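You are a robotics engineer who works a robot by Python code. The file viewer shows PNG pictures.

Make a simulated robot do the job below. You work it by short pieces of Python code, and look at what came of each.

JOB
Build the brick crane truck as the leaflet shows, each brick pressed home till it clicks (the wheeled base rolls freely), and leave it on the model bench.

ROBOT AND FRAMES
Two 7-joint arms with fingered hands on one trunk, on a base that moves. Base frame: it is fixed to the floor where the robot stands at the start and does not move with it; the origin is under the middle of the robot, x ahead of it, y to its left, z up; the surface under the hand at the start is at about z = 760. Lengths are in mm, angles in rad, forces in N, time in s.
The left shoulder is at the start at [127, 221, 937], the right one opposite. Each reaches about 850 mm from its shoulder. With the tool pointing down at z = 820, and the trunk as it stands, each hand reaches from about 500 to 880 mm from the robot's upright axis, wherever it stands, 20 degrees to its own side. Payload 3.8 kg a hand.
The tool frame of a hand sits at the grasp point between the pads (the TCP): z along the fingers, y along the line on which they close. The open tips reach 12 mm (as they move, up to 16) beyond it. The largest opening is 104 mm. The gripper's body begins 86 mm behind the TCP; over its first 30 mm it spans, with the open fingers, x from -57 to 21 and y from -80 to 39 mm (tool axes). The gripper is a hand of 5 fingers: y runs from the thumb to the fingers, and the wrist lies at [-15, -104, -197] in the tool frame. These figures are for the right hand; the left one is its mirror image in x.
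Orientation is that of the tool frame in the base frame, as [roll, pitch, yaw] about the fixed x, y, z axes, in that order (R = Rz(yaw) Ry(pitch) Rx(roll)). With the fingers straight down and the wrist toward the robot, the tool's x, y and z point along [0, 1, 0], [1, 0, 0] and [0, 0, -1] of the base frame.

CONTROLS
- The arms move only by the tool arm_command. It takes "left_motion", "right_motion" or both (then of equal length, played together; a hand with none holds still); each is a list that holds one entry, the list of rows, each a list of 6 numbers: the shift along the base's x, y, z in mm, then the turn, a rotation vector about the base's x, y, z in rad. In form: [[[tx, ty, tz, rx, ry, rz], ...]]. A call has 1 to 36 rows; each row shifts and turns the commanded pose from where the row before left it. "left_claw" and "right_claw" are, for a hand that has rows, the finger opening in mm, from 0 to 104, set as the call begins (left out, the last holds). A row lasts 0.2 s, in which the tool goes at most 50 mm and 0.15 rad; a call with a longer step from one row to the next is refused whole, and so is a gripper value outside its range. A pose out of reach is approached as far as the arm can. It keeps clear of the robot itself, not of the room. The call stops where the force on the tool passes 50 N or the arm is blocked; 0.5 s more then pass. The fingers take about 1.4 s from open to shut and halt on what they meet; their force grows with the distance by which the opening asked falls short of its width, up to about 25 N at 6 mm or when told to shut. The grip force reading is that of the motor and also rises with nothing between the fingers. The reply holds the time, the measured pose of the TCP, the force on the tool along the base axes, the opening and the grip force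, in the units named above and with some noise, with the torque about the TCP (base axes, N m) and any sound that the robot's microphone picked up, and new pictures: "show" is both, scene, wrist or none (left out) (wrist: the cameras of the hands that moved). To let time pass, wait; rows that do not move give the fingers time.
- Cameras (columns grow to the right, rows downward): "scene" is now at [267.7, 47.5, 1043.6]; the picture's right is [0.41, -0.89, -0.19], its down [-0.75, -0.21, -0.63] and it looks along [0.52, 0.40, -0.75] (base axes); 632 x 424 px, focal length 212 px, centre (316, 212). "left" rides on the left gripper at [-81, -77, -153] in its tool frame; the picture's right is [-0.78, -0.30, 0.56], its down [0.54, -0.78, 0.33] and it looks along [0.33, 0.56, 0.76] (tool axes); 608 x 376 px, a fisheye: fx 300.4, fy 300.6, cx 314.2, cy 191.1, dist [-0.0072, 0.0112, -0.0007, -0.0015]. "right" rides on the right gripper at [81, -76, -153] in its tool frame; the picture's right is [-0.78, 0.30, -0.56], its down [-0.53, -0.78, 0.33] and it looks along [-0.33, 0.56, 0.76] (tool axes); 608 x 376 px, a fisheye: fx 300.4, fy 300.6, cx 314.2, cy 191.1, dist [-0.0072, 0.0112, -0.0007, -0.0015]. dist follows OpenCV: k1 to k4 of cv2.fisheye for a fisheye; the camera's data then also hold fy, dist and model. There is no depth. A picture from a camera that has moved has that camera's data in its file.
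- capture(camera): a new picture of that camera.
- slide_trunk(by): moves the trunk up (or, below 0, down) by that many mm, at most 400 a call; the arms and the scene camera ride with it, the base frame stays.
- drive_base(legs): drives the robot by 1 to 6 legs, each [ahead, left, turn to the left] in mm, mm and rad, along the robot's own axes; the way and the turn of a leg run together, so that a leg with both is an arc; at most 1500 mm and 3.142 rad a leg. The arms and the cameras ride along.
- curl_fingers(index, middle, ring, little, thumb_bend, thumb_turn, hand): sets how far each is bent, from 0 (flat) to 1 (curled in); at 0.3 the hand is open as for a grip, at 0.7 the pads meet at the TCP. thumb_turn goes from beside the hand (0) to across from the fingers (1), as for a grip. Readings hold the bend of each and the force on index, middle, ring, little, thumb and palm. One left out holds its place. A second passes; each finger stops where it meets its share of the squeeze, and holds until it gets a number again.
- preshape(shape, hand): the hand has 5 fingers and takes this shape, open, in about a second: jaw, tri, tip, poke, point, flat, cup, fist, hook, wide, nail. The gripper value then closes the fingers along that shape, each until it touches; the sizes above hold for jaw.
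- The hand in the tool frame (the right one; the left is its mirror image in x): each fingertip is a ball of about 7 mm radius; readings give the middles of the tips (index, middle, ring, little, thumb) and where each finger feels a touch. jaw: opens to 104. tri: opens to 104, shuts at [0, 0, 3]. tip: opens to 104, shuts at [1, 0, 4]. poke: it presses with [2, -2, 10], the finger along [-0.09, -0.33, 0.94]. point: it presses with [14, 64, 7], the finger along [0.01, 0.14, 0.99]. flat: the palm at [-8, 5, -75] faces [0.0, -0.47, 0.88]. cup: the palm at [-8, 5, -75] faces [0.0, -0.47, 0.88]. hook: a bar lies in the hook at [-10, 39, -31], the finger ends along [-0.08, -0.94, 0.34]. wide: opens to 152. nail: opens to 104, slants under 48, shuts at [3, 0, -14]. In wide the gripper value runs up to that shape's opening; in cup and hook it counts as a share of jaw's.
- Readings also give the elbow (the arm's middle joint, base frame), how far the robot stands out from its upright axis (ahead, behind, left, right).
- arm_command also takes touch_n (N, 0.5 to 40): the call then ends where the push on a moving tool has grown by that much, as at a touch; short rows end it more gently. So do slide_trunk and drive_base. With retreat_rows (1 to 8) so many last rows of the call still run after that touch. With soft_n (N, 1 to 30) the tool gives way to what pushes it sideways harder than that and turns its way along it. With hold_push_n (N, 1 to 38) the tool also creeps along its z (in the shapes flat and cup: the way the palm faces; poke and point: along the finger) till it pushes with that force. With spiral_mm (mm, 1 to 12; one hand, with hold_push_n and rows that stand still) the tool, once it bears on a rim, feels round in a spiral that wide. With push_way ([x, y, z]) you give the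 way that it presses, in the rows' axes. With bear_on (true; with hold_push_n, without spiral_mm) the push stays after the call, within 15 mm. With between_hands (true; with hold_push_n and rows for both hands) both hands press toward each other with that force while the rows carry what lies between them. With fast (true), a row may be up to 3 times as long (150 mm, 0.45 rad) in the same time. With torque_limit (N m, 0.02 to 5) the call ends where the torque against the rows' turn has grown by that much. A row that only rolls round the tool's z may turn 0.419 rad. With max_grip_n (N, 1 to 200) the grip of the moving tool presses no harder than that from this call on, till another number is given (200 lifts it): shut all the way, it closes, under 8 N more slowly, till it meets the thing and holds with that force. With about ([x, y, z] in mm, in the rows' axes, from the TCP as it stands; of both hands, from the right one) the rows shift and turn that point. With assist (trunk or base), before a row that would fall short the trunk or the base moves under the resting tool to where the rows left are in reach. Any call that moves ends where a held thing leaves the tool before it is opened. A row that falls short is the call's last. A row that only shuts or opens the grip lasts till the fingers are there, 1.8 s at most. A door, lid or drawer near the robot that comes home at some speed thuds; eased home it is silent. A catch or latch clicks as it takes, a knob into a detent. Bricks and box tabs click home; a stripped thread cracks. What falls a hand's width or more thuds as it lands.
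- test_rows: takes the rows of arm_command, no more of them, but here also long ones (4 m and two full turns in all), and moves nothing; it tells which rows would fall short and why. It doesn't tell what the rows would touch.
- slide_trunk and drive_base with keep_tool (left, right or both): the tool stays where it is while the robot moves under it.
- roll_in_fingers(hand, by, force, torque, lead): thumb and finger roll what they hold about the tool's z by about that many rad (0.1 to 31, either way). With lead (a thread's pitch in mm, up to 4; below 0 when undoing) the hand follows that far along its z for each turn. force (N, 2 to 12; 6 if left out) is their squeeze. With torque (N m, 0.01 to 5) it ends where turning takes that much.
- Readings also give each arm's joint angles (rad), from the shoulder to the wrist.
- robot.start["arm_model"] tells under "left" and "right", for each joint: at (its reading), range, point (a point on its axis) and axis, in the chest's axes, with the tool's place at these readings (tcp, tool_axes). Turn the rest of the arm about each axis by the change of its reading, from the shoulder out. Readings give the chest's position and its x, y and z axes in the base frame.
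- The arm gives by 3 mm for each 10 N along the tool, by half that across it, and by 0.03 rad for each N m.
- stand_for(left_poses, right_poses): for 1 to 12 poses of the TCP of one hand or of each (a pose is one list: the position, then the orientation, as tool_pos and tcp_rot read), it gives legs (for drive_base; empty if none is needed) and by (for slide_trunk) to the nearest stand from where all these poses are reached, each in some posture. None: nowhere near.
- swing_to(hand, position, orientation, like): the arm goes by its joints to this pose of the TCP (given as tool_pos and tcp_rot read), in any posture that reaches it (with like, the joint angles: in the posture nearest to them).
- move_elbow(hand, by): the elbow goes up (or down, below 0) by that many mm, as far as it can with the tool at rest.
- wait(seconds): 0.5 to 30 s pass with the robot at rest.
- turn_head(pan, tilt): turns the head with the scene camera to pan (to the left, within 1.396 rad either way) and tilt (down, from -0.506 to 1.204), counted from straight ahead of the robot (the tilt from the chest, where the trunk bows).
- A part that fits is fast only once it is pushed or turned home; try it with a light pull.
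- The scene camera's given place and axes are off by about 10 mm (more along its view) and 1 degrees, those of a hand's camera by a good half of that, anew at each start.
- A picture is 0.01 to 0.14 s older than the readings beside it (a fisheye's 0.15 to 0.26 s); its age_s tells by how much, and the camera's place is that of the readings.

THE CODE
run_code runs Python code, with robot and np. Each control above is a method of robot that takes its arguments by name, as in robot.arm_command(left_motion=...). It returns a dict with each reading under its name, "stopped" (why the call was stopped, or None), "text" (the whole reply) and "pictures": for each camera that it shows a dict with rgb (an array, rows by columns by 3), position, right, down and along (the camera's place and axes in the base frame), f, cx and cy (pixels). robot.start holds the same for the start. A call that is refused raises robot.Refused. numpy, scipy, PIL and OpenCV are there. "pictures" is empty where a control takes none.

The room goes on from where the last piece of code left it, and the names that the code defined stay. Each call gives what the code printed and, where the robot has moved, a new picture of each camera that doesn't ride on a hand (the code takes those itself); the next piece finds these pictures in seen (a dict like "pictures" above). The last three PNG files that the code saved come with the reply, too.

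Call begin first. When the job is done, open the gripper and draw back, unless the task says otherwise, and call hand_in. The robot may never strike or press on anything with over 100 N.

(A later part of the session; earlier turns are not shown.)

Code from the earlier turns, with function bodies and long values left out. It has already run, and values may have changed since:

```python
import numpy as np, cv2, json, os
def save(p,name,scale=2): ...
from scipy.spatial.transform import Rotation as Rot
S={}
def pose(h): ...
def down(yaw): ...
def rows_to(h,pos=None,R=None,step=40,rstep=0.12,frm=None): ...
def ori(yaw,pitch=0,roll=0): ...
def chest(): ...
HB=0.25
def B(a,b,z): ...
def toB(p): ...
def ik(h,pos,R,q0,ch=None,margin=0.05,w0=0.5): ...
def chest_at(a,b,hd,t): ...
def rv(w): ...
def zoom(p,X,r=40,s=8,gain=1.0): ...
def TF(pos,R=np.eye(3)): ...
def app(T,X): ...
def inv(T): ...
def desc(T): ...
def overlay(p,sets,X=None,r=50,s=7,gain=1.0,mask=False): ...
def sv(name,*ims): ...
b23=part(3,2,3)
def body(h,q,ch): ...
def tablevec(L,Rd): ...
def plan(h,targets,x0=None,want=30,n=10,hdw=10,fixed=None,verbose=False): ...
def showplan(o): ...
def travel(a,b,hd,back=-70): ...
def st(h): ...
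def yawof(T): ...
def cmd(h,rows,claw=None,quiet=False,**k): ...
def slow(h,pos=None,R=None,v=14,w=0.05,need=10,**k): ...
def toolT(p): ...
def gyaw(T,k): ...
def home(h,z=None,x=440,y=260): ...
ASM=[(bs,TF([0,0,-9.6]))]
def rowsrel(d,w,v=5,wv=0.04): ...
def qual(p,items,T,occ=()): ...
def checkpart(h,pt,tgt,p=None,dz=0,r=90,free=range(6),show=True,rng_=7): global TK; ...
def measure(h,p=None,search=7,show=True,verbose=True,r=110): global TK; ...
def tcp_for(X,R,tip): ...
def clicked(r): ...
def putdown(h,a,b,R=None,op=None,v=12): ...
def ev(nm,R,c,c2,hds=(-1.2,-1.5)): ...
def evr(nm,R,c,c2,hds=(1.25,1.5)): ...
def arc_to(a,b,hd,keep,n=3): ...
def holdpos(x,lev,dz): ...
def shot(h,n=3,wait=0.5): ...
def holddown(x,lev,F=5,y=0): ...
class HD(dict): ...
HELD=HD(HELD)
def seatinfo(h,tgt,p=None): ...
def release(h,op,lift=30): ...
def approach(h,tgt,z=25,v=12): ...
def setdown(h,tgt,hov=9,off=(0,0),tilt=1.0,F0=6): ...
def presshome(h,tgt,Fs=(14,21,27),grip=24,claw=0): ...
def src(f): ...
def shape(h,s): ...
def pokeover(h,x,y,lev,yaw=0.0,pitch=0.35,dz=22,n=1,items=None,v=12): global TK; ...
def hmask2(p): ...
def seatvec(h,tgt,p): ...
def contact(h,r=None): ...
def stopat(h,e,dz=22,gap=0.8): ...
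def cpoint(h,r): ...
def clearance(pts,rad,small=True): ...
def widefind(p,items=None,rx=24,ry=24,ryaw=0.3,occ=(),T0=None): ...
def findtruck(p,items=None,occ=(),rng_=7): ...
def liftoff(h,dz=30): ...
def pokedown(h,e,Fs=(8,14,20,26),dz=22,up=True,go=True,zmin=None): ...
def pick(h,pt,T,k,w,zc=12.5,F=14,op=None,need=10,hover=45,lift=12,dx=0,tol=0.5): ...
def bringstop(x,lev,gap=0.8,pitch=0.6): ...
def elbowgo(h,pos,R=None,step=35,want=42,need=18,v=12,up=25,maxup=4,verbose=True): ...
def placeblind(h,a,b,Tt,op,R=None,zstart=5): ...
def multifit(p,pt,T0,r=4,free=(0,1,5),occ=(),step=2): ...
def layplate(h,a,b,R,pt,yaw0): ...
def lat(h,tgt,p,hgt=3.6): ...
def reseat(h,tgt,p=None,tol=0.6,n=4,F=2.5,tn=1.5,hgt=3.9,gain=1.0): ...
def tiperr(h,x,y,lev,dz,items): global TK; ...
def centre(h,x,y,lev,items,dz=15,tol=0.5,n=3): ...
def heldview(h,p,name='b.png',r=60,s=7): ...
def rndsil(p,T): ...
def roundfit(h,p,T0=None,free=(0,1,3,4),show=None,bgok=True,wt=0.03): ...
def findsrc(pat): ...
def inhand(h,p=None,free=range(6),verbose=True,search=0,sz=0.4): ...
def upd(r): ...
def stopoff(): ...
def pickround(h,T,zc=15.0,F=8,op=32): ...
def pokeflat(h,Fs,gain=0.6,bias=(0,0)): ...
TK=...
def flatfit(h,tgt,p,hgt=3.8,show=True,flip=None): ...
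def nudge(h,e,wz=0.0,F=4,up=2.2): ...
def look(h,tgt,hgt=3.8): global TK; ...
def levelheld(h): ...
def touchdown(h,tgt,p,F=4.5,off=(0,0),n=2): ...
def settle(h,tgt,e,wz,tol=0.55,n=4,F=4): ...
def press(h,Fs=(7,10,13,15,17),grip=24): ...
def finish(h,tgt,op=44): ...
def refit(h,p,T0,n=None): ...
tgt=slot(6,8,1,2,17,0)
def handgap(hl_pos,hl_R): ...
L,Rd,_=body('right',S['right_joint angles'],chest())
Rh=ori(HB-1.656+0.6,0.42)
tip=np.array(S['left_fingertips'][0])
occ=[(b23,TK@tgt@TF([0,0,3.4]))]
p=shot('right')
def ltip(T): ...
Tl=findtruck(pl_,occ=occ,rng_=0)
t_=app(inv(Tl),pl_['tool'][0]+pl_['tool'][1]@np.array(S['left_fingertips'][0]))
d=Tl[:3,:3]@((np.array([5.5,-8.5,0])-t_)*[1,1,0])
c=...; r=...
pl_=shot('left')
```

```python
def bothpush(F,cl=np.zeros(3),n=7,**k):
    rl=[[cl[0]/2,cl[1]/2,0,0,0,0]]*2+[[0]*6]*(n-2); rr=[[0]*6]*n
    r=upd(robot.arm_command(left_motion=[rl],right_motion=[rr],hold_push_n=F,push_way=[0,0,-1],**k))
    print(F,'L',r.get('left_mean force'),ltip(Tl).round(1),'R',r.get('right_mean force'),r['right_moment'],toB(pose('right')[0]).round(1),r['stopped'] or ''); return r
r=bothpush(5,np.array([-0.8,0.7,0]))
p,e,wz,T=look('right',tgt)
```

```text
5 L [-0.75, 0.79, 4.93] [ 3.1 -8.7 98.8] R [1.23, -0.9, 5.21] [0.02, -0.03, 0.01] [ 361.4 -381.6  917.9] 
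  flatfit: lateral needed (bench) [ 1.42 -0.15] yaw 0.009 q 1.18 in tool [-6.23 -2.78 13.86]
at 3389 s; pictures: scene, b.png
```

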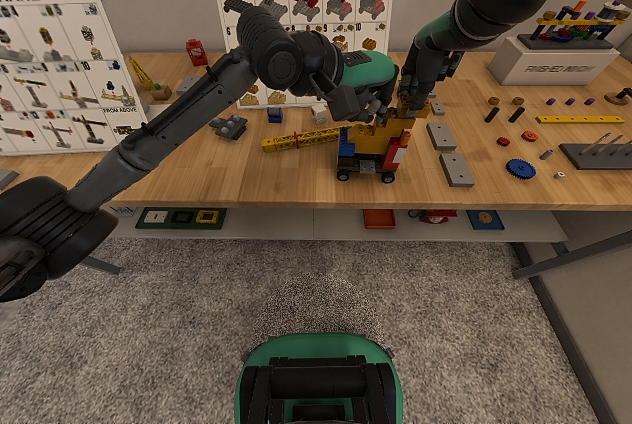

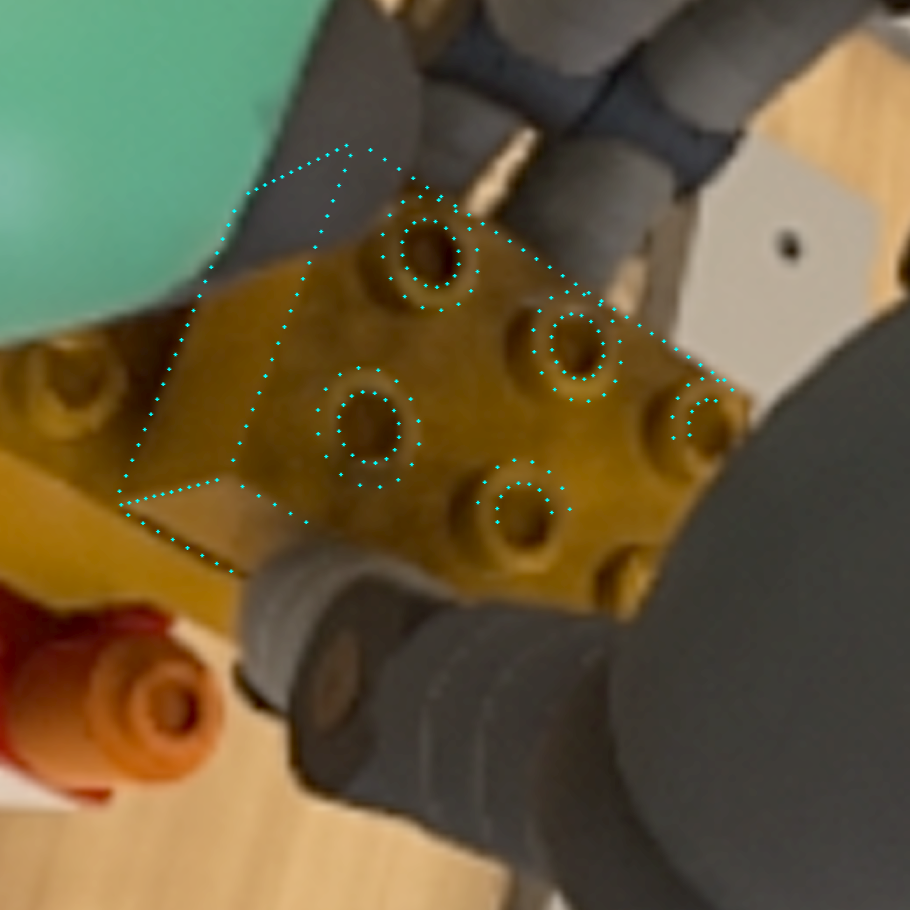

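```python
for F in (7.5,10,12):
    f=np.array(r['left_mean force']); r=bothpush(F,np.clip(0.4*f*[1,1,0],-1,1),right_claw=0,max_grip_n=24)
    if 'heard' in r['text']: break
pl_=shot('left'); sv('a.png',zoom(pl_,app(TK,[20,0,100]),80,5,1.3))
```

```text
7.5 L [1.76, -1.13, 8.0] [  0.2 -11.5  99.3] R [-0.3, 1.05, 7.19] [0.02, 0.01, 0.0] [ 360.  -381.7  918. ] 
  >>> heard: pop 3393.6
10 L [-5.37, 3.06, 3.25] [ -3.3 -17.3  87.6] R [2.6, -3.87, 8.22] [-0.06, -0.02, -0.06] [ 360.1 -384.3  915.6]
at 3394 s; pictures: scene, a.png
```

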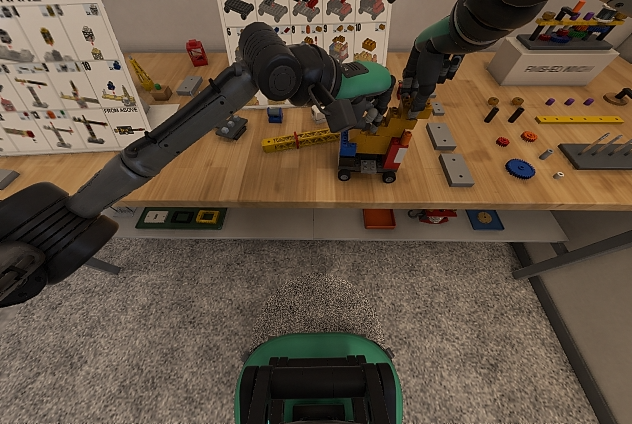

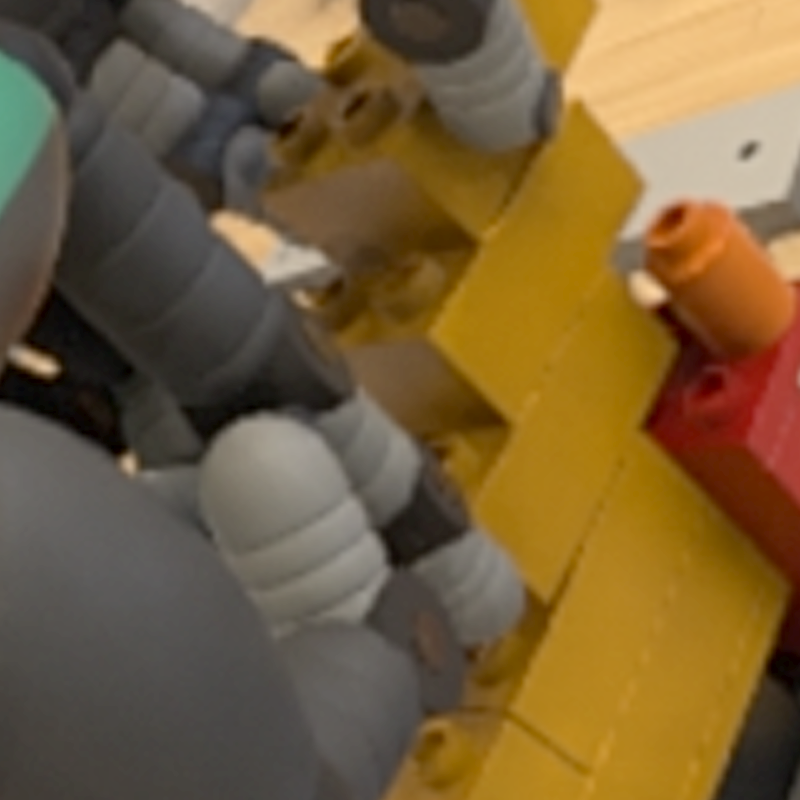

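```python
u=Tl[:3,:3]@np.array([-1,-0.3,0.5])
rl=[list(u*1.5)+[0,0,0]]*4+[[0]*6]*2; rr=[[0,0,0.4,0,0,0]]*4+[[0]*6]*2
r=upd(robot.arm_command(left_motion=[rl],right_motion=[rr])); print(r['left_mean force'],r['right_mean force'],r['right_moment'],ltip(Tl).round(1))
u=Tl[:3,:3]@np.array([-10,-2,22.]); r=cmd('left',rowsrel(u,np.zeros(3),v=4)+[[0]*6]*2); print(r['right_mean force'])
pl_=shot('left'); Tl=findtruck(pl_,items=ASM[:-2],occ=occ,rng_=0); sv('a.png',overlay(pl_,[(ASM+[(b23,tgt)],Tl)],X=app(TK,[20,0,100]),r=100,s=4.5,gain=1.3)); sv('b.png',zoom(pl_,app(TK,[20,0,100]),100,4.5,1.3)); print(desc(Tl))
```

```text
[-10.73, 7.45, -2.69] [6.57, -7.39, 8.62] [-0.04, 0.02, -0.19] [ -3.1 -13.2  86.1]
t3399.0 [ 355.5 -315.9  904. ] F[-0.05,0.23,0.08] M[-0.02,0.03,-0.01] open 0.0 ff[0.0,0.0,0.0] touchNone 
[2.4, 0.33, 7.58]
[ 367.2  -330.6   791.58] yaw -1.7077 tilt 0.000,0.000
at 3400 s; pictures: scene, a.png, b.png
```

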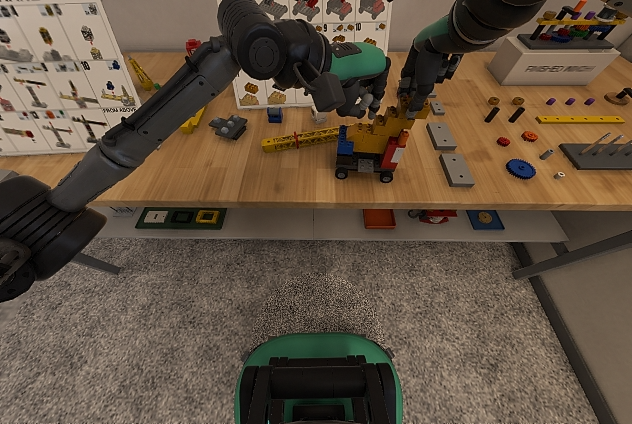

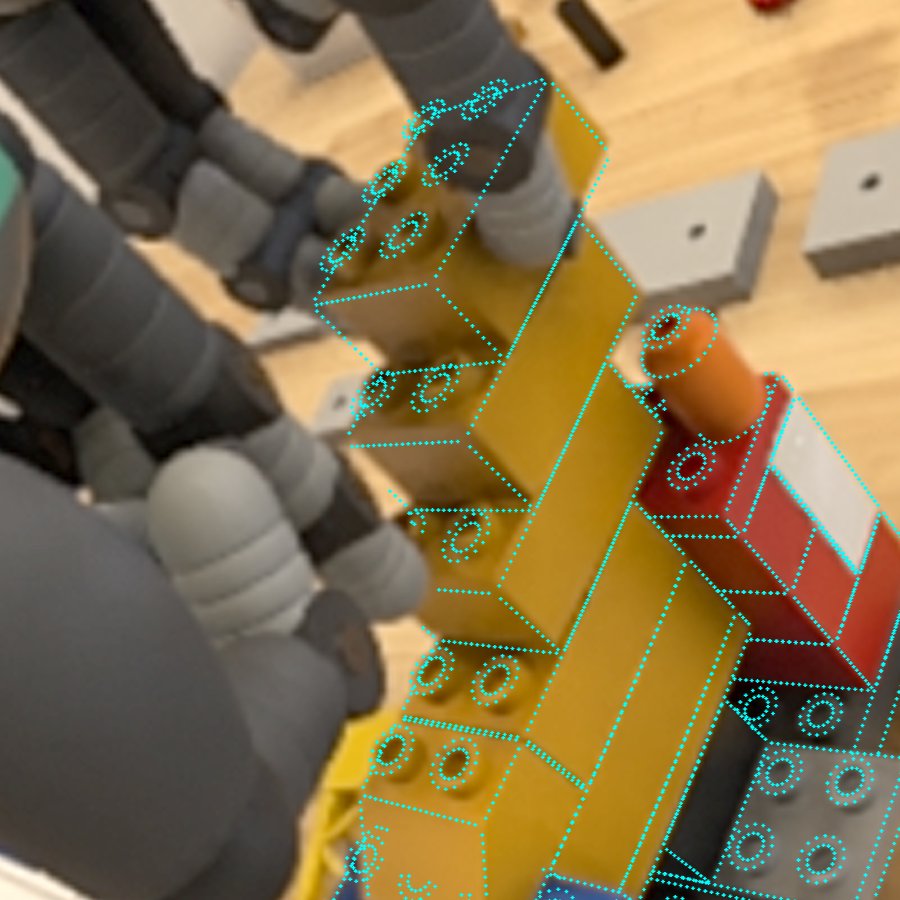

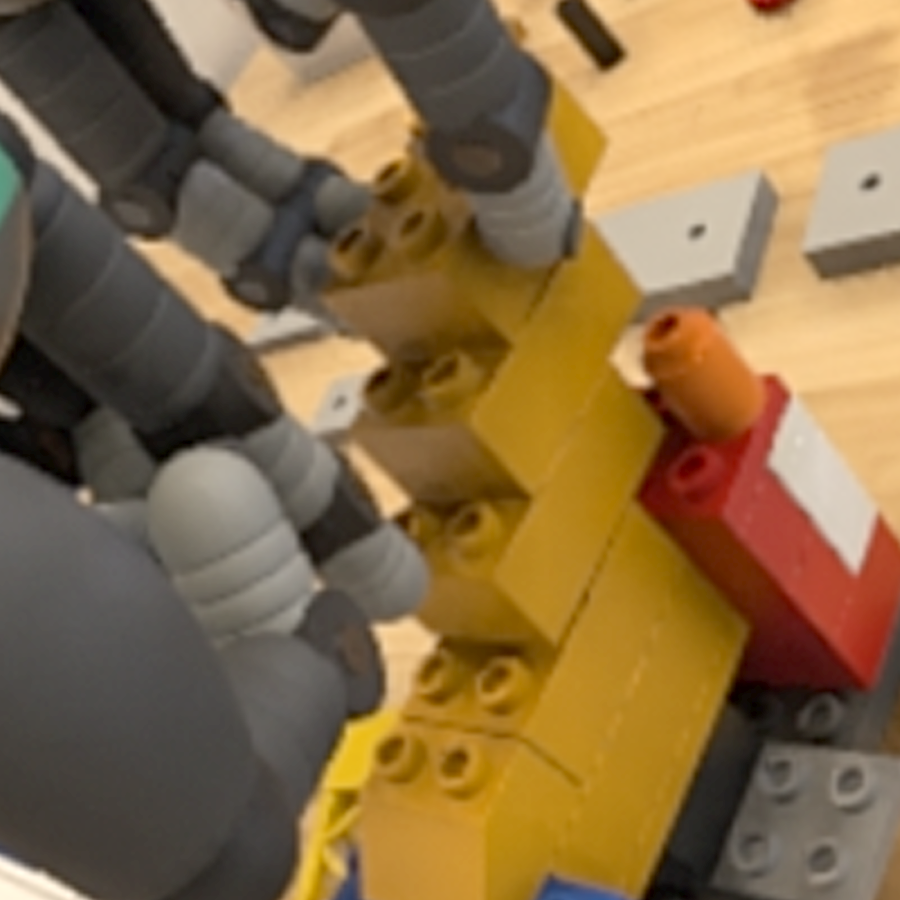

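```python
r=cmd('right',[[0]*6]*6,hold_push_n=3,push_way=[0,0,-1],claw=0,max_grip_n=12)
f=np.array(r['right_mean force']); c=np.clip(0.3*f*[1,1,0],-1,1)
r=cmd('right',[[c[0],c[1],0,0,0,0]]+[[0]*6]*5,hold_push_n=1,push_way=[0,0,-1],claw=0,max_grip_n=5)
r=cmd('right',[[0]*6]*7,claw=44,max_grip_n=5); HELD.pop('right')
pl_=shot('left'); sv('b.png',zoom(pl_,app(TK,[20,0,100]),100,4.5,1.3))
```

```text
t3401.4 [ 361.2 -382.6  915.5] F[1.65,0.26,3.76] M[-0.06,0.03,-0.06] open 24.3 ff[7.8,6.5,12.6] touch [[9.0,15.0,3.6],[-9.0,13.6,4.1],[-0.3,-17.1,3.2]] 
t3403.1 [ 361.  -383.   917.3] F[1.37,0.19,1.06] M[0.0,-0.02,-0.04] open 24.2 ff[3.9,3.0,6.0] touch [[7.9,14.5,5.1],[-8.3,14.0,4.0],[-0.4,-17.3,2.4]] 
t3405.4 [ 360.8 -382.9  917.2] F[0.38,-0.19,0.15] M[-0.01,0.01,0.0] open 44.9 ff[0.0,0.1,0.1] touchNone
at 3406 s; pictures: scene, b.png
```

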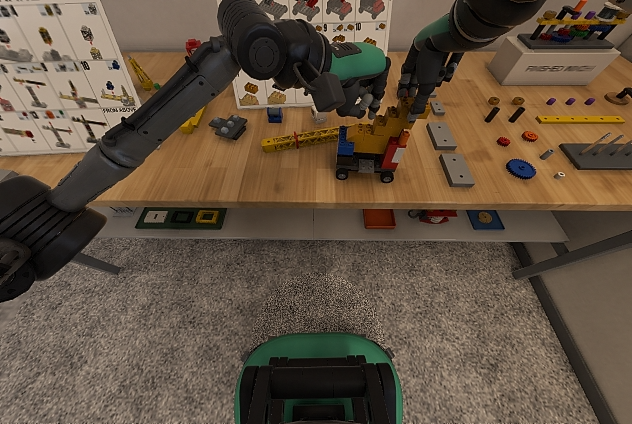

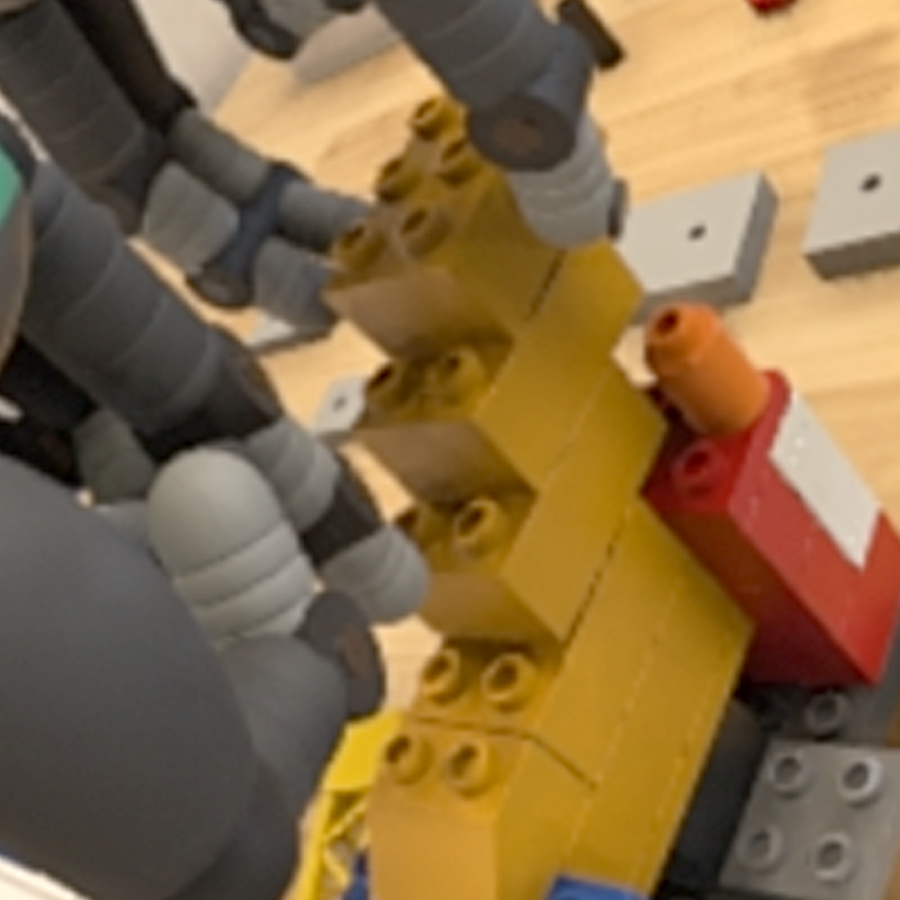

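```python
cmd('right',[[0,0,1.5,0,0,0]]*2+rowsrel(np.array([0,0,42.]),np.zeros(3),v=6),quiet=True)
slow('right',B(345,-470,975),down(HB-0.1),v=12)
p=shot('right'); BASE=[x for x in ASM[:-2]]; occ=[(a,TK@b) for a,b in ASM[-2:]]+[(b23,TK@tgt)]
Rh=ori(yawof(Tl)+0.25,0.38); tip=np.array(S['left_fingertips'][0])
slow('left',app(Tl,[0,0,89.6+28])-Rh@tip,Rh,v=6)
def lmeas(items=None,oc=None):
    global Tl,TK,pl_
    pl_=shot('left'); Tl=findtruck(pl_,items=items or BASE,occ=occ if oc is None else oc,rng_=0); TK=Tl.copy()
    t_=app(inv(Tl),pl_['tool'][0]+pl_['tool'][1]@np.array(S['left_fingertips'][0])); print('  tip',t_.round(1),desc(Tl)[:38]); return t_
TK=Tl.copy(); occ=[(a,TK@b) for a,b in ASM[-2:]]+[(b23,TK@tgt)]
for it in range(3):
    t_=lmeas(); d=np.array([7.5,0,89.6+17])-t_
    if np.abs(d[:2]).max()<0.6 and abs(d[2])<1.5: break
    cmd('left',rowsrel(Tl[:3,:3]@d,np.zeros(3),v=3),quiet=True,touch_n=2)
sv('a.png',overlay(pl_,[(ASM+[(b23,tgt)],Tl)],X=app(TK,[20,0,100]),r=100,s=4.5,gain=1.3))
```

```text
tip [  0.9   0.5 117.2] [ 365.72 -330.51  791.67] yaw -1.6826 
  tip [  7.1   0.7 106.5] [ 366.09 -330.66  791.83] yaw -1.6831 
  tip [  8.4  -0.4 106.4] [ 365.92 -330.88  791.32] yaw -1.6824
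at 3419 s; pictures: scene, a.png
```

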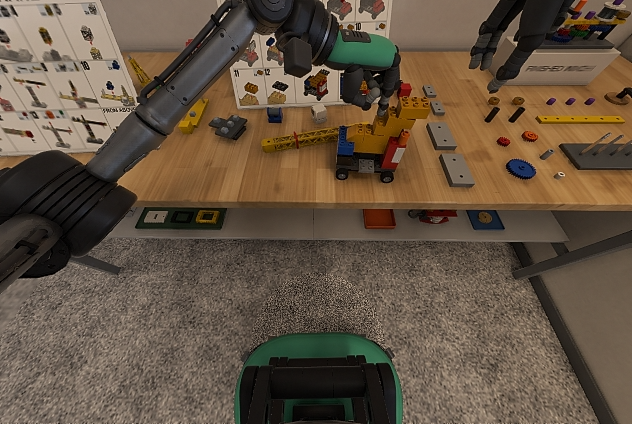

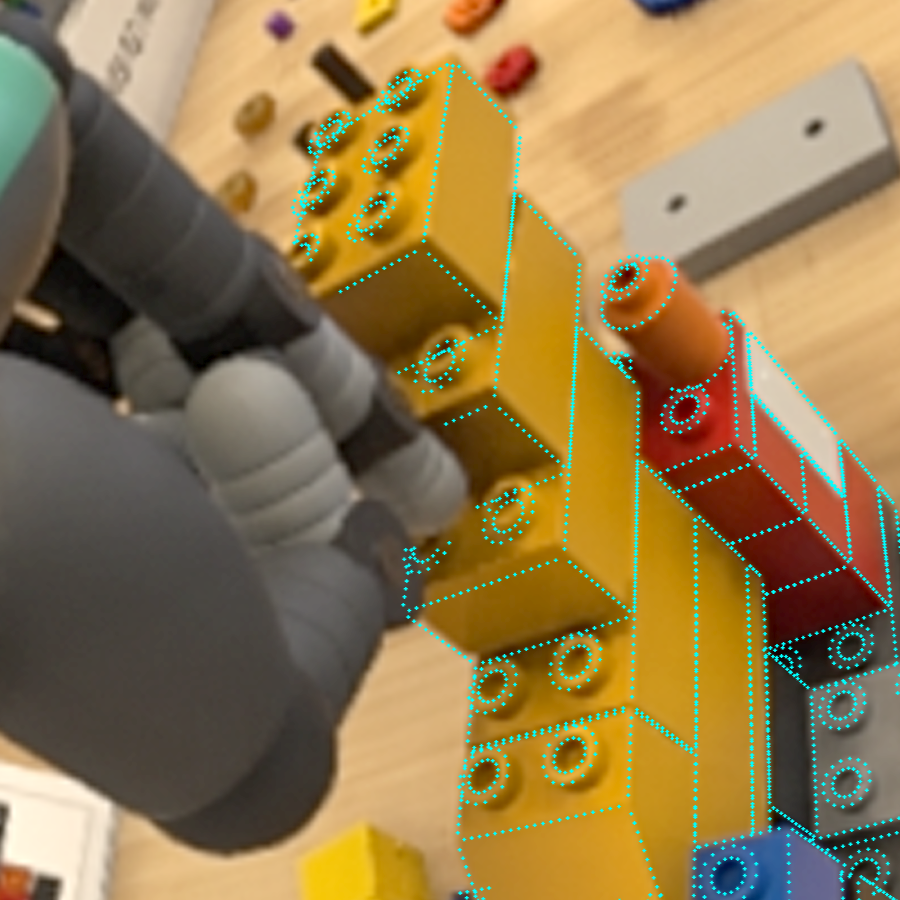

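```python
r=cmd('left',[[0,0,-0.7,0,0,0]]*12,touch_n=1.2); print(lmeas())
def pokeflat(h,Fs,gain=0.3,zmin=None):
    c=np.zeros(3)
    for F in Fs:
        r=cmd(h,[[c[0]/2,c[1]/2,0,0,0,0]]*2+[[0]*6]*3,hold_push_n=F,push_way=[0,0,-1],quiet=True); cp=cpoint(h,r); f=np.array(r[h+'_mean force'])
        tp=app(inv(TK),pose(h)[0]+pose(h)[1]@np.array(S[h+'_fingertips'][0]))
        print('    F',toB(f).round(1),'tip',tp.round(1),'contact',None if cp is None else cp.round(1),'tip in tool',S[h+'_fingertips'][0])
        if 'heard' in r['text']: return clicked(r)
        if zmin and tp[2]<zmin: print('too deep'); return False
        c=np.clip(gain*f*[1,1,0],-1,1)
    return False
ok=pokeflat('left',(3,5,7,9),zmin=96); print(ok); lmeas()
sv('a.png',overlay(pl_,[(ASM+[(b23,tgt)],Tl)],X=app(TK,[20,0,100]),r=100,s=4.5,gain=1.3))
```

```text
t3422.1 [ 367.5 -334.4  896.4] F[-0.5,0.2,1.4] M[-0.01,-0.03,-0.01] open 0.0 ff[1.2,0.1,0.1] touch [[1.2,3.0,10.0],-,-] TOUCHSTOP
  tip [  5.2  -1.2 101.3] [ 366.69 -329.92  792.27] yaw -1.6825 
[  5.202  -1.151 101.281]
    F [ 0.5 -0.2  2.1] tip [  3.5  -3.6 100.3] contact [ 8.1  0.2 95.5] tip in tool [-2.9, -2.0, 1.8]
    F [-0.3  0.4  5. ] tip [ 7.8 -1.  98.1] contact [13.1  1.5 93.5] tip in tool [-0.8, 2.0, 4.8]
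    F [1.2 0.1 6. ] tip [ 5.2 -1.  97.3] contact [10.   3.6 92.7] tip in tool [-2.5, -0.7, 3.4]
    F [ 0.5 -0.2  8.6] tip [ 5.5 -1.5 97.1] contact [11.3  3.5 92.9] tip in tool [-2.5, -0.7, 3.4]
False
  tip [  5.5  -1.2 100. ] [ 365.72 -332.37  792.24] yaw -1.6816
at 3429 s; pictures: scene, a.png
```

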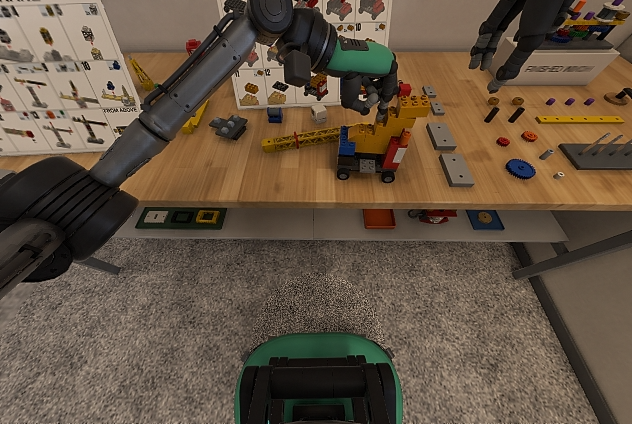

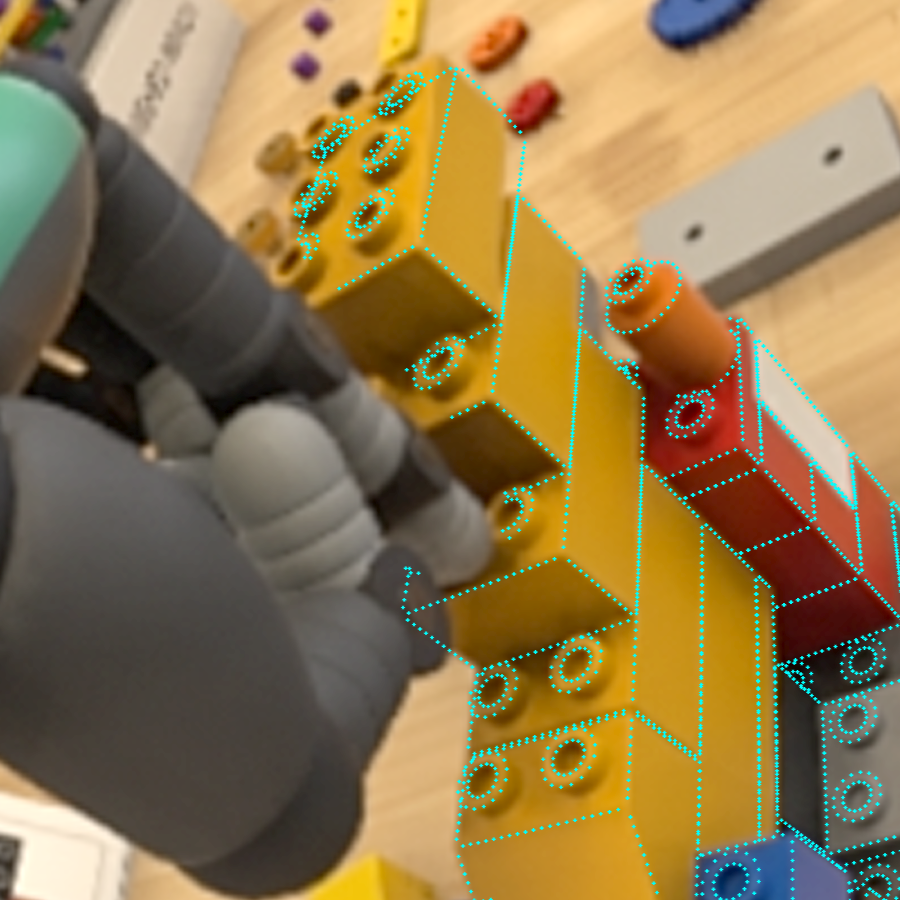

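```python
ok=pokeflat('left',(11,13,15),zmin=94); print(ok); lmeas()
sv('a.png',overlay(pl_,[(ASM+[(b23,tgt)],Tl)],X=app(TK,[20,0,100]),r=100,s=4.5,gain=1.3))
```

```text
F [-0.7 -0.1 10. ] tip [  5.7  -1.2 100.1] contact [ 9.1  4.3 93.9] tip in tool [-2.7, 2.1, 2.9]
  >>> heard: click 3431.4
['heard: click']
    F [ 0.1 -0.2 12.9] tip [ 3.4 -0.1 99.3] contact [ 8.7  4.7 93.6] tip in tool [-1.4, -0.2, 2.9]
True
  tip [ 4.  -1.2 99.7] [ 365.65 -332.47  792.06] yaw -1.6834
at 3432 s; pictures: scene, a.png
```

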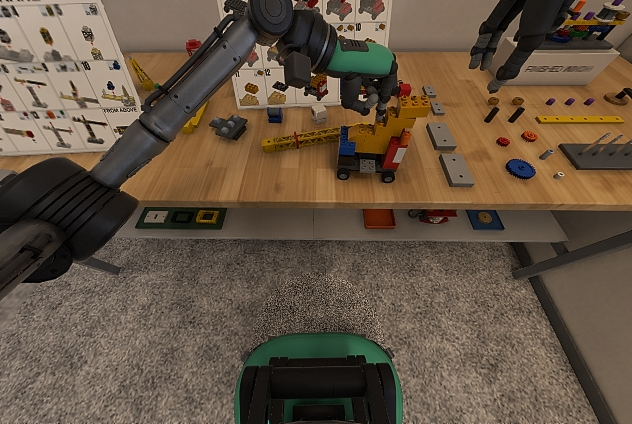

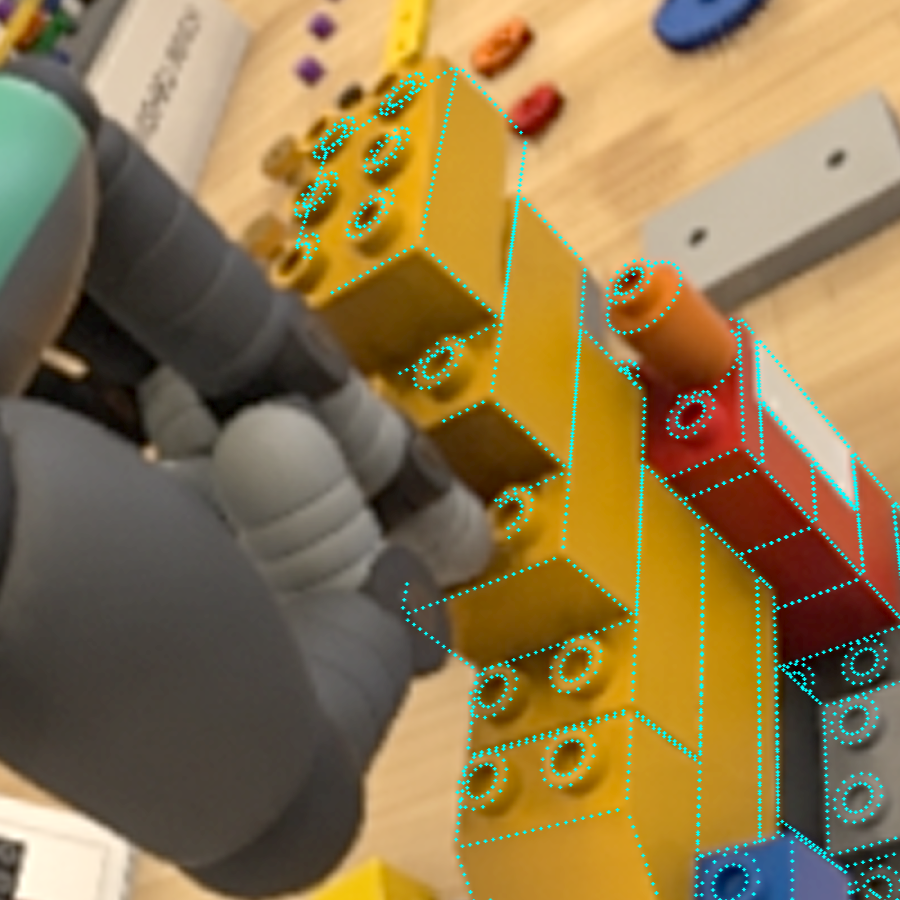

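```python
cmd('left',[[0,0,2,0,0,0]]*4+[[0]*6],quiet=True); u=Tl[:3,:3]@np.array([-6,0,28.]); cmd('left',rowsrel(u,np.zeros(3),v=5),quiet=True); lmeas()
def pinchR(dy,pitch,flip):
    # tool z points to the truck's rear (turned by dy toward the wall side), pitched down
    yw=yawof(TK)+np.pi-dy; f=np.array([np.cos(yw),np.sin(yw),0]); up=np.array([0,0,1.])
    z=f*np.cos(pitch)-up*np.sin(pitch); y=up*np.cos(pitch)+f*np.sin(pitch)
    if flip: y=-y
    return np.c_[np.cross(y,z),y,z]
for flip in (0,1):
    for dy in (0.0,0.5):
        R_=pinchR(dy,0.17,flip); c=app(TK,[54,0,109])-R_@[0,0,3.5]
        o=plan('right',[(c,R_),(c-R_[:,2]*60,R_)],n=8,hdw=3,want=40,x0=np.r_[-190,-400,0,138,np.tile(S['right_joint angles'],2)]); print(flip,dy); showplan(o[0]); showplan(o[1])
```

```text
tip [ -2.9  -2.6 127.1] [ 366.37 -330.24  791.71] yaw -1.6834 
0 0.0
  cost 37 err 1.1 clear [(138, 22), (83, 22)] base 133 stand [  -5.97 -291.2    -0.06  311.47] q [ 0.65  0.78 -1.39  1.25  0.23  1.43  0.67]
  cost 37 err 1.1 clear [(138, 22), (83, 22)] base 101 stand [ -22.58 -436.28   -0.41  278.49] q [ 0.49 -0.   -0.83  1.02  2.45 -1.33 -2.  ]
0 0.5
  cost 33 err 1.0 clear [(194, 17), (176, 22)] base 354 stand [-297.65 -362.6     0.05   44.64] q [ 1.1   0.84 -0.72  1.87  0.45  0.31  0.67]
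  cost 33 err 1.0 clear [(165, 14), (168, 17)] base 96 stand [ -38.94 -447.55    0.51  282.34] q [-0.46  0.62 -0.34  1.91  0.4   0.86 -0.08]
1 0.0
  cost 0 err 0.0 clear [(197, 31), (194, 31)] base 424 stand [-345.43 -230.82    0.16  159.49] q [ 1.38  0.82 -0.87  0.98  1.83 -1.47  1.89]
  cost 0 err 0.0 clear [(197, 31), (194, 31)] base 59 stand [  -3.95 -181.71   -0.55   98.65] q [ 1.43  0.77 -0.93  2.01  1.96 -1.47  2.32]
1 0.5
  cost 0 err 0.0 clear [(219, 31), (224, 29)] base 417 stand [-325.58   27.86   -0.    124.27] q [ 1.38  0.95 -0.61  0.92  1.69 -1.51  2.02]
  cost 0 err 0.0 clear [(219, 31), (224, 29)] base 133 stand [ -83.68 -243.77   -0.79  178.75] q [ 0.87  0.   -0.81  1.73  1.04 -1.54  2.55]
at 3436 s; pictures: scene
```

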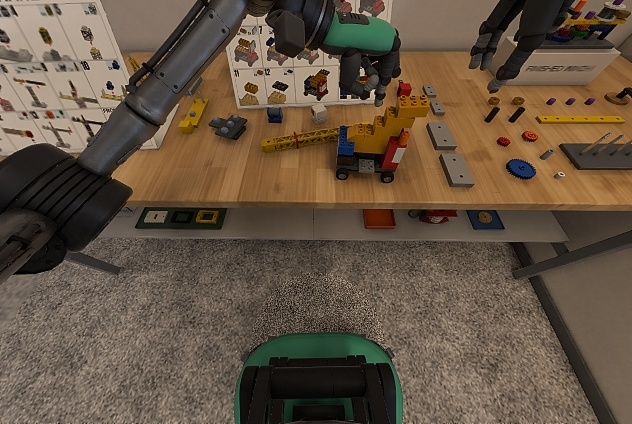

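```python
def pinchR(dy,pitch):
    rear=-TK[:3,0]; side=TK[:3,1]; up=np.array([0,0,1.])
    y=up*np.cos(pitch)+rear*np.sin(pitch); z=(rear*np.cos(pitch)-up*np.sin(pitch))*np.cos(dy)+side*np.sin(dy)
    return np.c_[np.cross(y,z),y,z]
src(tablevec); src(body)
for dy in (0.2,0.35,0.5):
    R_=pinchR(dy,0.21); c=app(TK,[53.5,0,110])-R_@[0,0,3.5]
    for tr in (60,138):
        o=plan('right',[(c,R_),(c-R_[:,2]*70+[0,0,10],R_)],n=3,hdw=3,want=40,fixed={2:0.0,3:tr},x0=np.r_[-250,-360,0,tr,np.tile([1.1,0.84,-0.72,1.87,0.45,0.31,0.67],2)]); print(dy,tr); showplan(o[0])
        x=o[0][4]; L,Rd,pts=body('right',x[4:11],chest_at(x[0],x[1],HB+x[2],x[3])); k=np.argsort(L[:,2]-Rd)[:3]; print('    lowest',[(toB(L[i]).round().tolist(),int(Rd[i])) for i in k])
```

```text
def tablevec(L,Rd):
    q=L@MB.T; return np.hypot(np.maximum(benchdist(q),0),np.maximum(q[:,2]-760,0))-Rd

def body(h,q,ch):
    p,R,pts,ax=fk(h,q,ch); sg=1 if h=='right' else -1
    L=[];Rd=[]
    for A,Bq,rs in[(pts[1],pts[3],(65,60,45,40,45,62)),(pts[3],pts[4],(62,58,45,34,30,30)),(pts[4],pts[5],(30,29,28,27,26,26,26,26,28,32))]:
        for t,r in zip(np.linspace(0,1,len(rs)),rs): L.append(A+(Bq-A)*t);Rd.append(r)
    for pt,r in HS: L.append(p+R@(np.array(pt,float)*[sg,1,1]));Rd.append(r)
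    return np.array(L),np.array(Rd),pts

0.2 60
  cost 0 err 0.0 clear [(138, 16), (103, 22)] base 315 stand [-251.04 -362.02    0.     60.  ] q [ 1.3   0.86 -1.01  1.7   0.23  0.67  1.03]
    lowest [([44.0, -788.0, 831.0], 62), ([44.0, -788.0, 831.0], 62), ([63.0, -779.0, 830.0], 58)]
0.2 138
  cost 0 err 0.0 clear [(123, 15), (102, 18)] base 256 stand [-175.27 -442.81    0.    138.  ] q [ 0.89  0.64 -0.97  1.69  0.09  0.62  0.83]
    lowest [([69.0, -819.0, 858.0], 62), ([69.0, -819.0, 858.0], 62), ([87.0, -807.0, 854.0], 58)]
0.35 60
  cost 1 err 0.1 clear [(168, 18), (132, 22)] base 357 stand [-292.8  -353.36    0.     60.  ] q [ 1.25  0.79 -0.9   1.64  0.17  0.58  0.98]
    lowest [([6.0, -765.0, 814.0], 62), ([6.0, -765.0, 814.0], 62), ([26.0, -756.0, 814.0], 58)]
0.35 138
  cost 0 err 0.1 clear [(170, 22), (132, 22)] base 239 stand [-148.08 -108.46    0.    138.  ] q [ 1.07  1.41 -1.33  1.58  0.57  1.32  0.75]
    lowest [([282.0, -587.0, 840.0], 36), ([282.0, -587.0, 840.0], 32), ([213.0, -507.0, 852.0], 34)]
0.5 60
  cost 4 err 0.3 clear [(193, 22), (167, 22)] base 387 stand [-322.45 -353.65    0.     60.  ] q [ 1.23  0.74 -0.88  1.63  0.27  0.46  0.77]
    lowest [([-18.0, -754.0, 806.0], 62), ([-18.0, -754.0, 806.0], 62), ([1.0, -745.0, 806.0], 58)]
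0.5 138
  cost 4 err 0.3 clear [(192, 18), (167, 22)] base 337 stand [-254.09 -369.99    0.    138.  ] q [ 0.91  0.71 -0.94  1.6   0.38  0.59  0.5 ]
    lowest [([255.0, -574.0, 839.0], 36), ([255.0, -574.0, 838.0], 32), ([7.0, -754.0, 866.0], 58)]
at 3436 s; pictures: none, as the robot has not moved
```

```python
slow('left',B(345,-200,990),ori(HB-1.3,0.3),v=14); slow('left',B(320,0,1060),down(HB-0.8),v=22,w=0.08); home('left',z=1120,x=380,y=290)
slow('right',B(320,-470,1010),v=14); shape('right','tip'); cmd('right',[[0]*6]*3,claw=52,quiet=True)
travel(-215,-400,0.0,back=-190); st('right')
R_=pinchR(0.25,0.21); c=app(TK,[53.5,0,110])-R_@[0,0,3.5]; c0=c-R_[:,2]*95+[0,0,70]; print(toB(c0))
p0,R0=pose('right'); q=np.array(S['right_joint angles']); wv=Rot.from_matrix(R_@R0.T).as_rotvec(); print(np.linalg.norm(wv))
for t in np.linspace(0,1,7)[1:]:
    q,e=ik('right',p0+t*(c0-p0),rv(wv*t)@R0,q,chest(),margin=0.01); L,Rd,_=body('right',q,chest()); print(q.round(2),round(e,1),round(clearance(L,Rd).min()),round((L[:,2]-Rd).min()))
print(robot.test_rows(right_motion=[rows_to('right',c0,R_)])['text'].split('\n')[0])
```

```text
left [ 187.8    72.18 1119.5 ] yaw -0.3858 tilt 0.000,0.001 clear (363, 33) F [-0.1, 0.1, 0.3] open 0.0 grip 0.1 q [ 1.69  1.37 -0.42  2.1   1.84 -1.84  0.41]
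stand [-216.76 -392.16    0.    137.  ] sweep 277 221
right [ 295.24 -647.27 1009.7 ] yaw -0.0948 tilt 0.001,-0.008 clear (224, 33) F [0.3, 0.6, 0.0] open 51.2 grip 0.3 q [ 1.74  1.18 -0.95  2.11  1.26 -1.68  0.91]
[ 325.657 -473.419  991.601]
1.8363384696652987
[ 1.64  1.36 -0.93  2.25  1.27 -1.27  0.86] 0.0 230 982
[ 1.55  1.51 -0.99  2.33  1.24 -0.8   0.8 ] 0.0 239 982
[ 1.46  1.57 -1.08  2.33  1.18 -0.35  0.7 ] 0.0 249 982
[ 1.58  1.51 -1.38  2.25  0.69  0.08  1.  ] 0.0 215 972
[ 1.44  1.36 -1.36  2.08  0.76  0.45  0.75] 0.0 168 939
[ 1.4   1.15 -1.39  1.85  0.64  0.79  0.72] 0.0 125 894
every row is in reach
at 3450 s; pictures: scene
```

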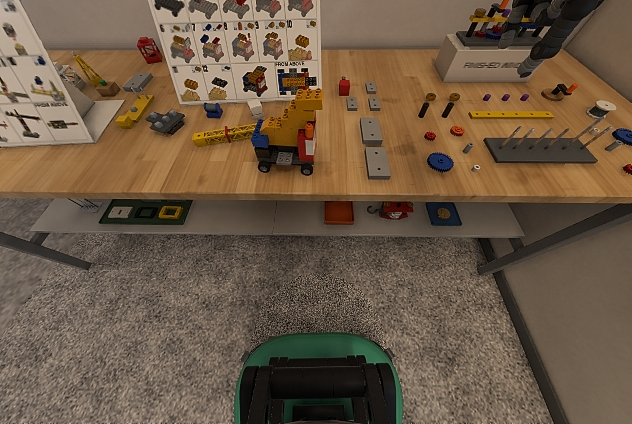

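```python
p0,R0=pose('right'); wv=Rot.from_matrix(R_@R0.T).as_rotvec()
for t in (0.35,0.7,1.0):
    slow('right',p0+t*(c0-p0),rv(wv*t)@R0,v=14,w=0.08); st('right'); print('   elbow',toB(np.array(S['right_elbow'])).round())
slow('right',c-R_[:,2]*70,R_,v=10); st('right'); print('   elbow',toB(np.array(S['right_elbow'])).round(),S['right_fingertips'])
p=shot('right'); save(p,'b.png')
occ=[(b23,TK@tgt)]; TK=findtruck(p,occ=occ,rng_=7); print(desc(TK),qual(p,ASM,TK,occ))
sv('a.png',overlay(p,[(ASM,TK),([(b23,tgt)],TK)],X=app(TK,[50,0,90]),r=110,s=4,gain=1.3))
```

```text
right [ 306.73 -585.28 1004.4 ] yaw 0.2502 tilt 0.221,-0.468 clear (240, 33) F [0.3, -0.7, -0.3] open 51.2 grip 0.0 q [ 1.47  1.52 -0.92  2.34  1.23 -0.76  0.8 ]
   elbow [ -86. -904. 1047.]
right [ 315.77 -525.66  995.8 ] yaw 0.6111 tilt 0.290,-0.963 clear (207, 23) F [0.0, 1.1, -0.2] open 51.3 grip 0.1 q [ 0.39  0.99 -0.02  2.23  1.73 -0.43 -0.35]
   elbow [ -78. -857.  891.]
right [ 327.28 -474.11  993.7 ] yaw 1.4850 tilt -0.273,-1.362 clear (125, 22) F [0.8, -0.4, -0.1] open 51.3 grip 0.1 q [ 0.54  0.36 -0.04  1.85  2.19 -0.95 -1.29]
   elbow [ -27. -716.  791.]
right [ 331.59 -451.57  914.9 ] yaw 1.4414 tilt -0.229,-1.362 clear (110, 22) F [0.0, 0.6, 0.1] open 51.3 grip 0.0 q [ 0.47  0.27 -0.07  1.72  2.19 -1.03 -1.5 ]
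   elbow [ -46. -690.  777.] [[-0.5, 32.7, 3.7], [-8.9, -3.9, -47.8], [-25.1, -6.6, -55.4], [-35.6, -6.7, -61.3], [-0.7, -32.8, 3.4]]
[ 365.44 -333.3   792.84] yaw -1.6776 tilt 0.000,0.000 1.24
at 3464 s; pictures: scene, b.png, a.png
```

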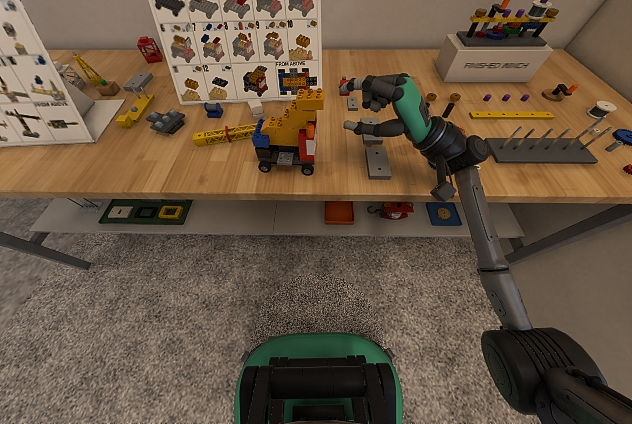

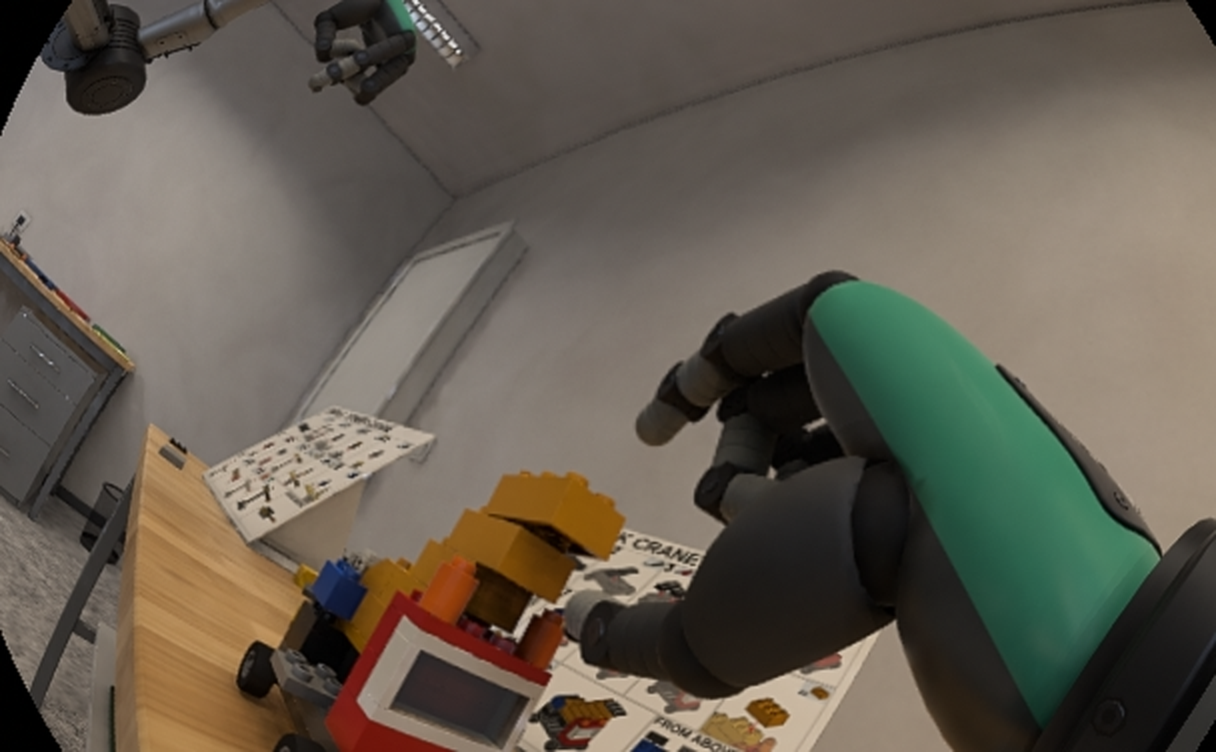

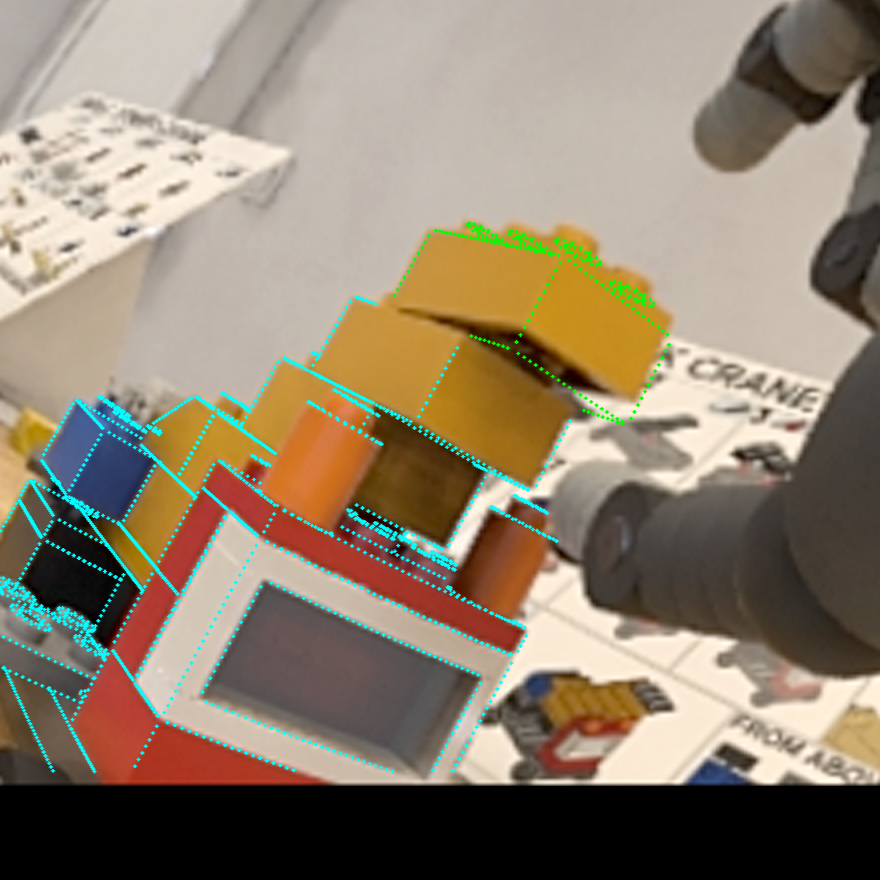

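```python
cmd('right',[[0]*6]*4,claw=56,quiet=True)
def rtips(show=None,items=None,r=110):
    global TK,p
    p=shot('right'); TK=findtruck(p,items=items or ASM,occ=occ,rng_=0); tp=np.array(S['right_fingertips']); Ti=inv(TK)@toolT(p)
    th,ix=app(Ti,tp[4]),app(Ti,tp[0]); print('  thumb',th.round(1),'index',ix.round(1),desc(TK)[:38],'q',qual(p,items or ASM,TK,occ),'open',S['right_opening'])
    if show: sv(show,overlay(p,[(items or ASM,TK)],X=app(TK,[55,0,105]),r=r,s=880/2/r,gain=1.3))
    return th,ix
def thumbto(X,v=4,R=None):
    th,ix=rtips(); d=TK[:3,:3]@(np.array(X,float)-th); w=np.zeros(3) if R is None else Rot.from_matrix(R@pose('right')[1].T).as_rotvec()
    arm=pose('right')[0]-app(TK,th); d=d+rv(w)@arm-arm
    r=cmd('right',rowsrel(d,w,v=v),quiet=True,touch_n=1.5)
    if r['stopped']: print(r['stopped'],S['right_wrist_force'],S['right_finger forces'])
    return r
thumbto([105,-4,79],v=5,R=pinchR(0.25,0.21)); thumbto([85,-1,79]); rtips('a.png'); st('right'); print('   elbow',toB(np.array(S['right_elbow'])).round())
```

```text
thumb [124.3 -19.5  87.1] index [109.5 -19.4 156. ] [ 365.22 -333.59  792.84] yaw -1.6790  q 1.27 open 55.0
  thumb [104.8  -3.8  79.5] index [ 89.9  -4.2 148.4] [ 364.35 -332.68  791.43] yaw -1.6764  q 1.28 open 55.0
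  thumb [83.8 -0.5 79.4] index [ 68.9  -1.  148.3] [ 364.92 -334.14  791.98] yaw -1.6773  q 1.25 open 55.0
right [ 354.99 -413.69  906.4 ] yaw 1.4756 tilt -0.263,-1.362 clear (134, 22) F [0.1, -0.6, -0.4] open 55.0 grip 0.1 q [ 0.55  0.21 -0.16  1.61  2.17 -1.   -1.56]
   elbow [ -20. -670.  780.]
at 3470 s; pictures: scene, a.png
```

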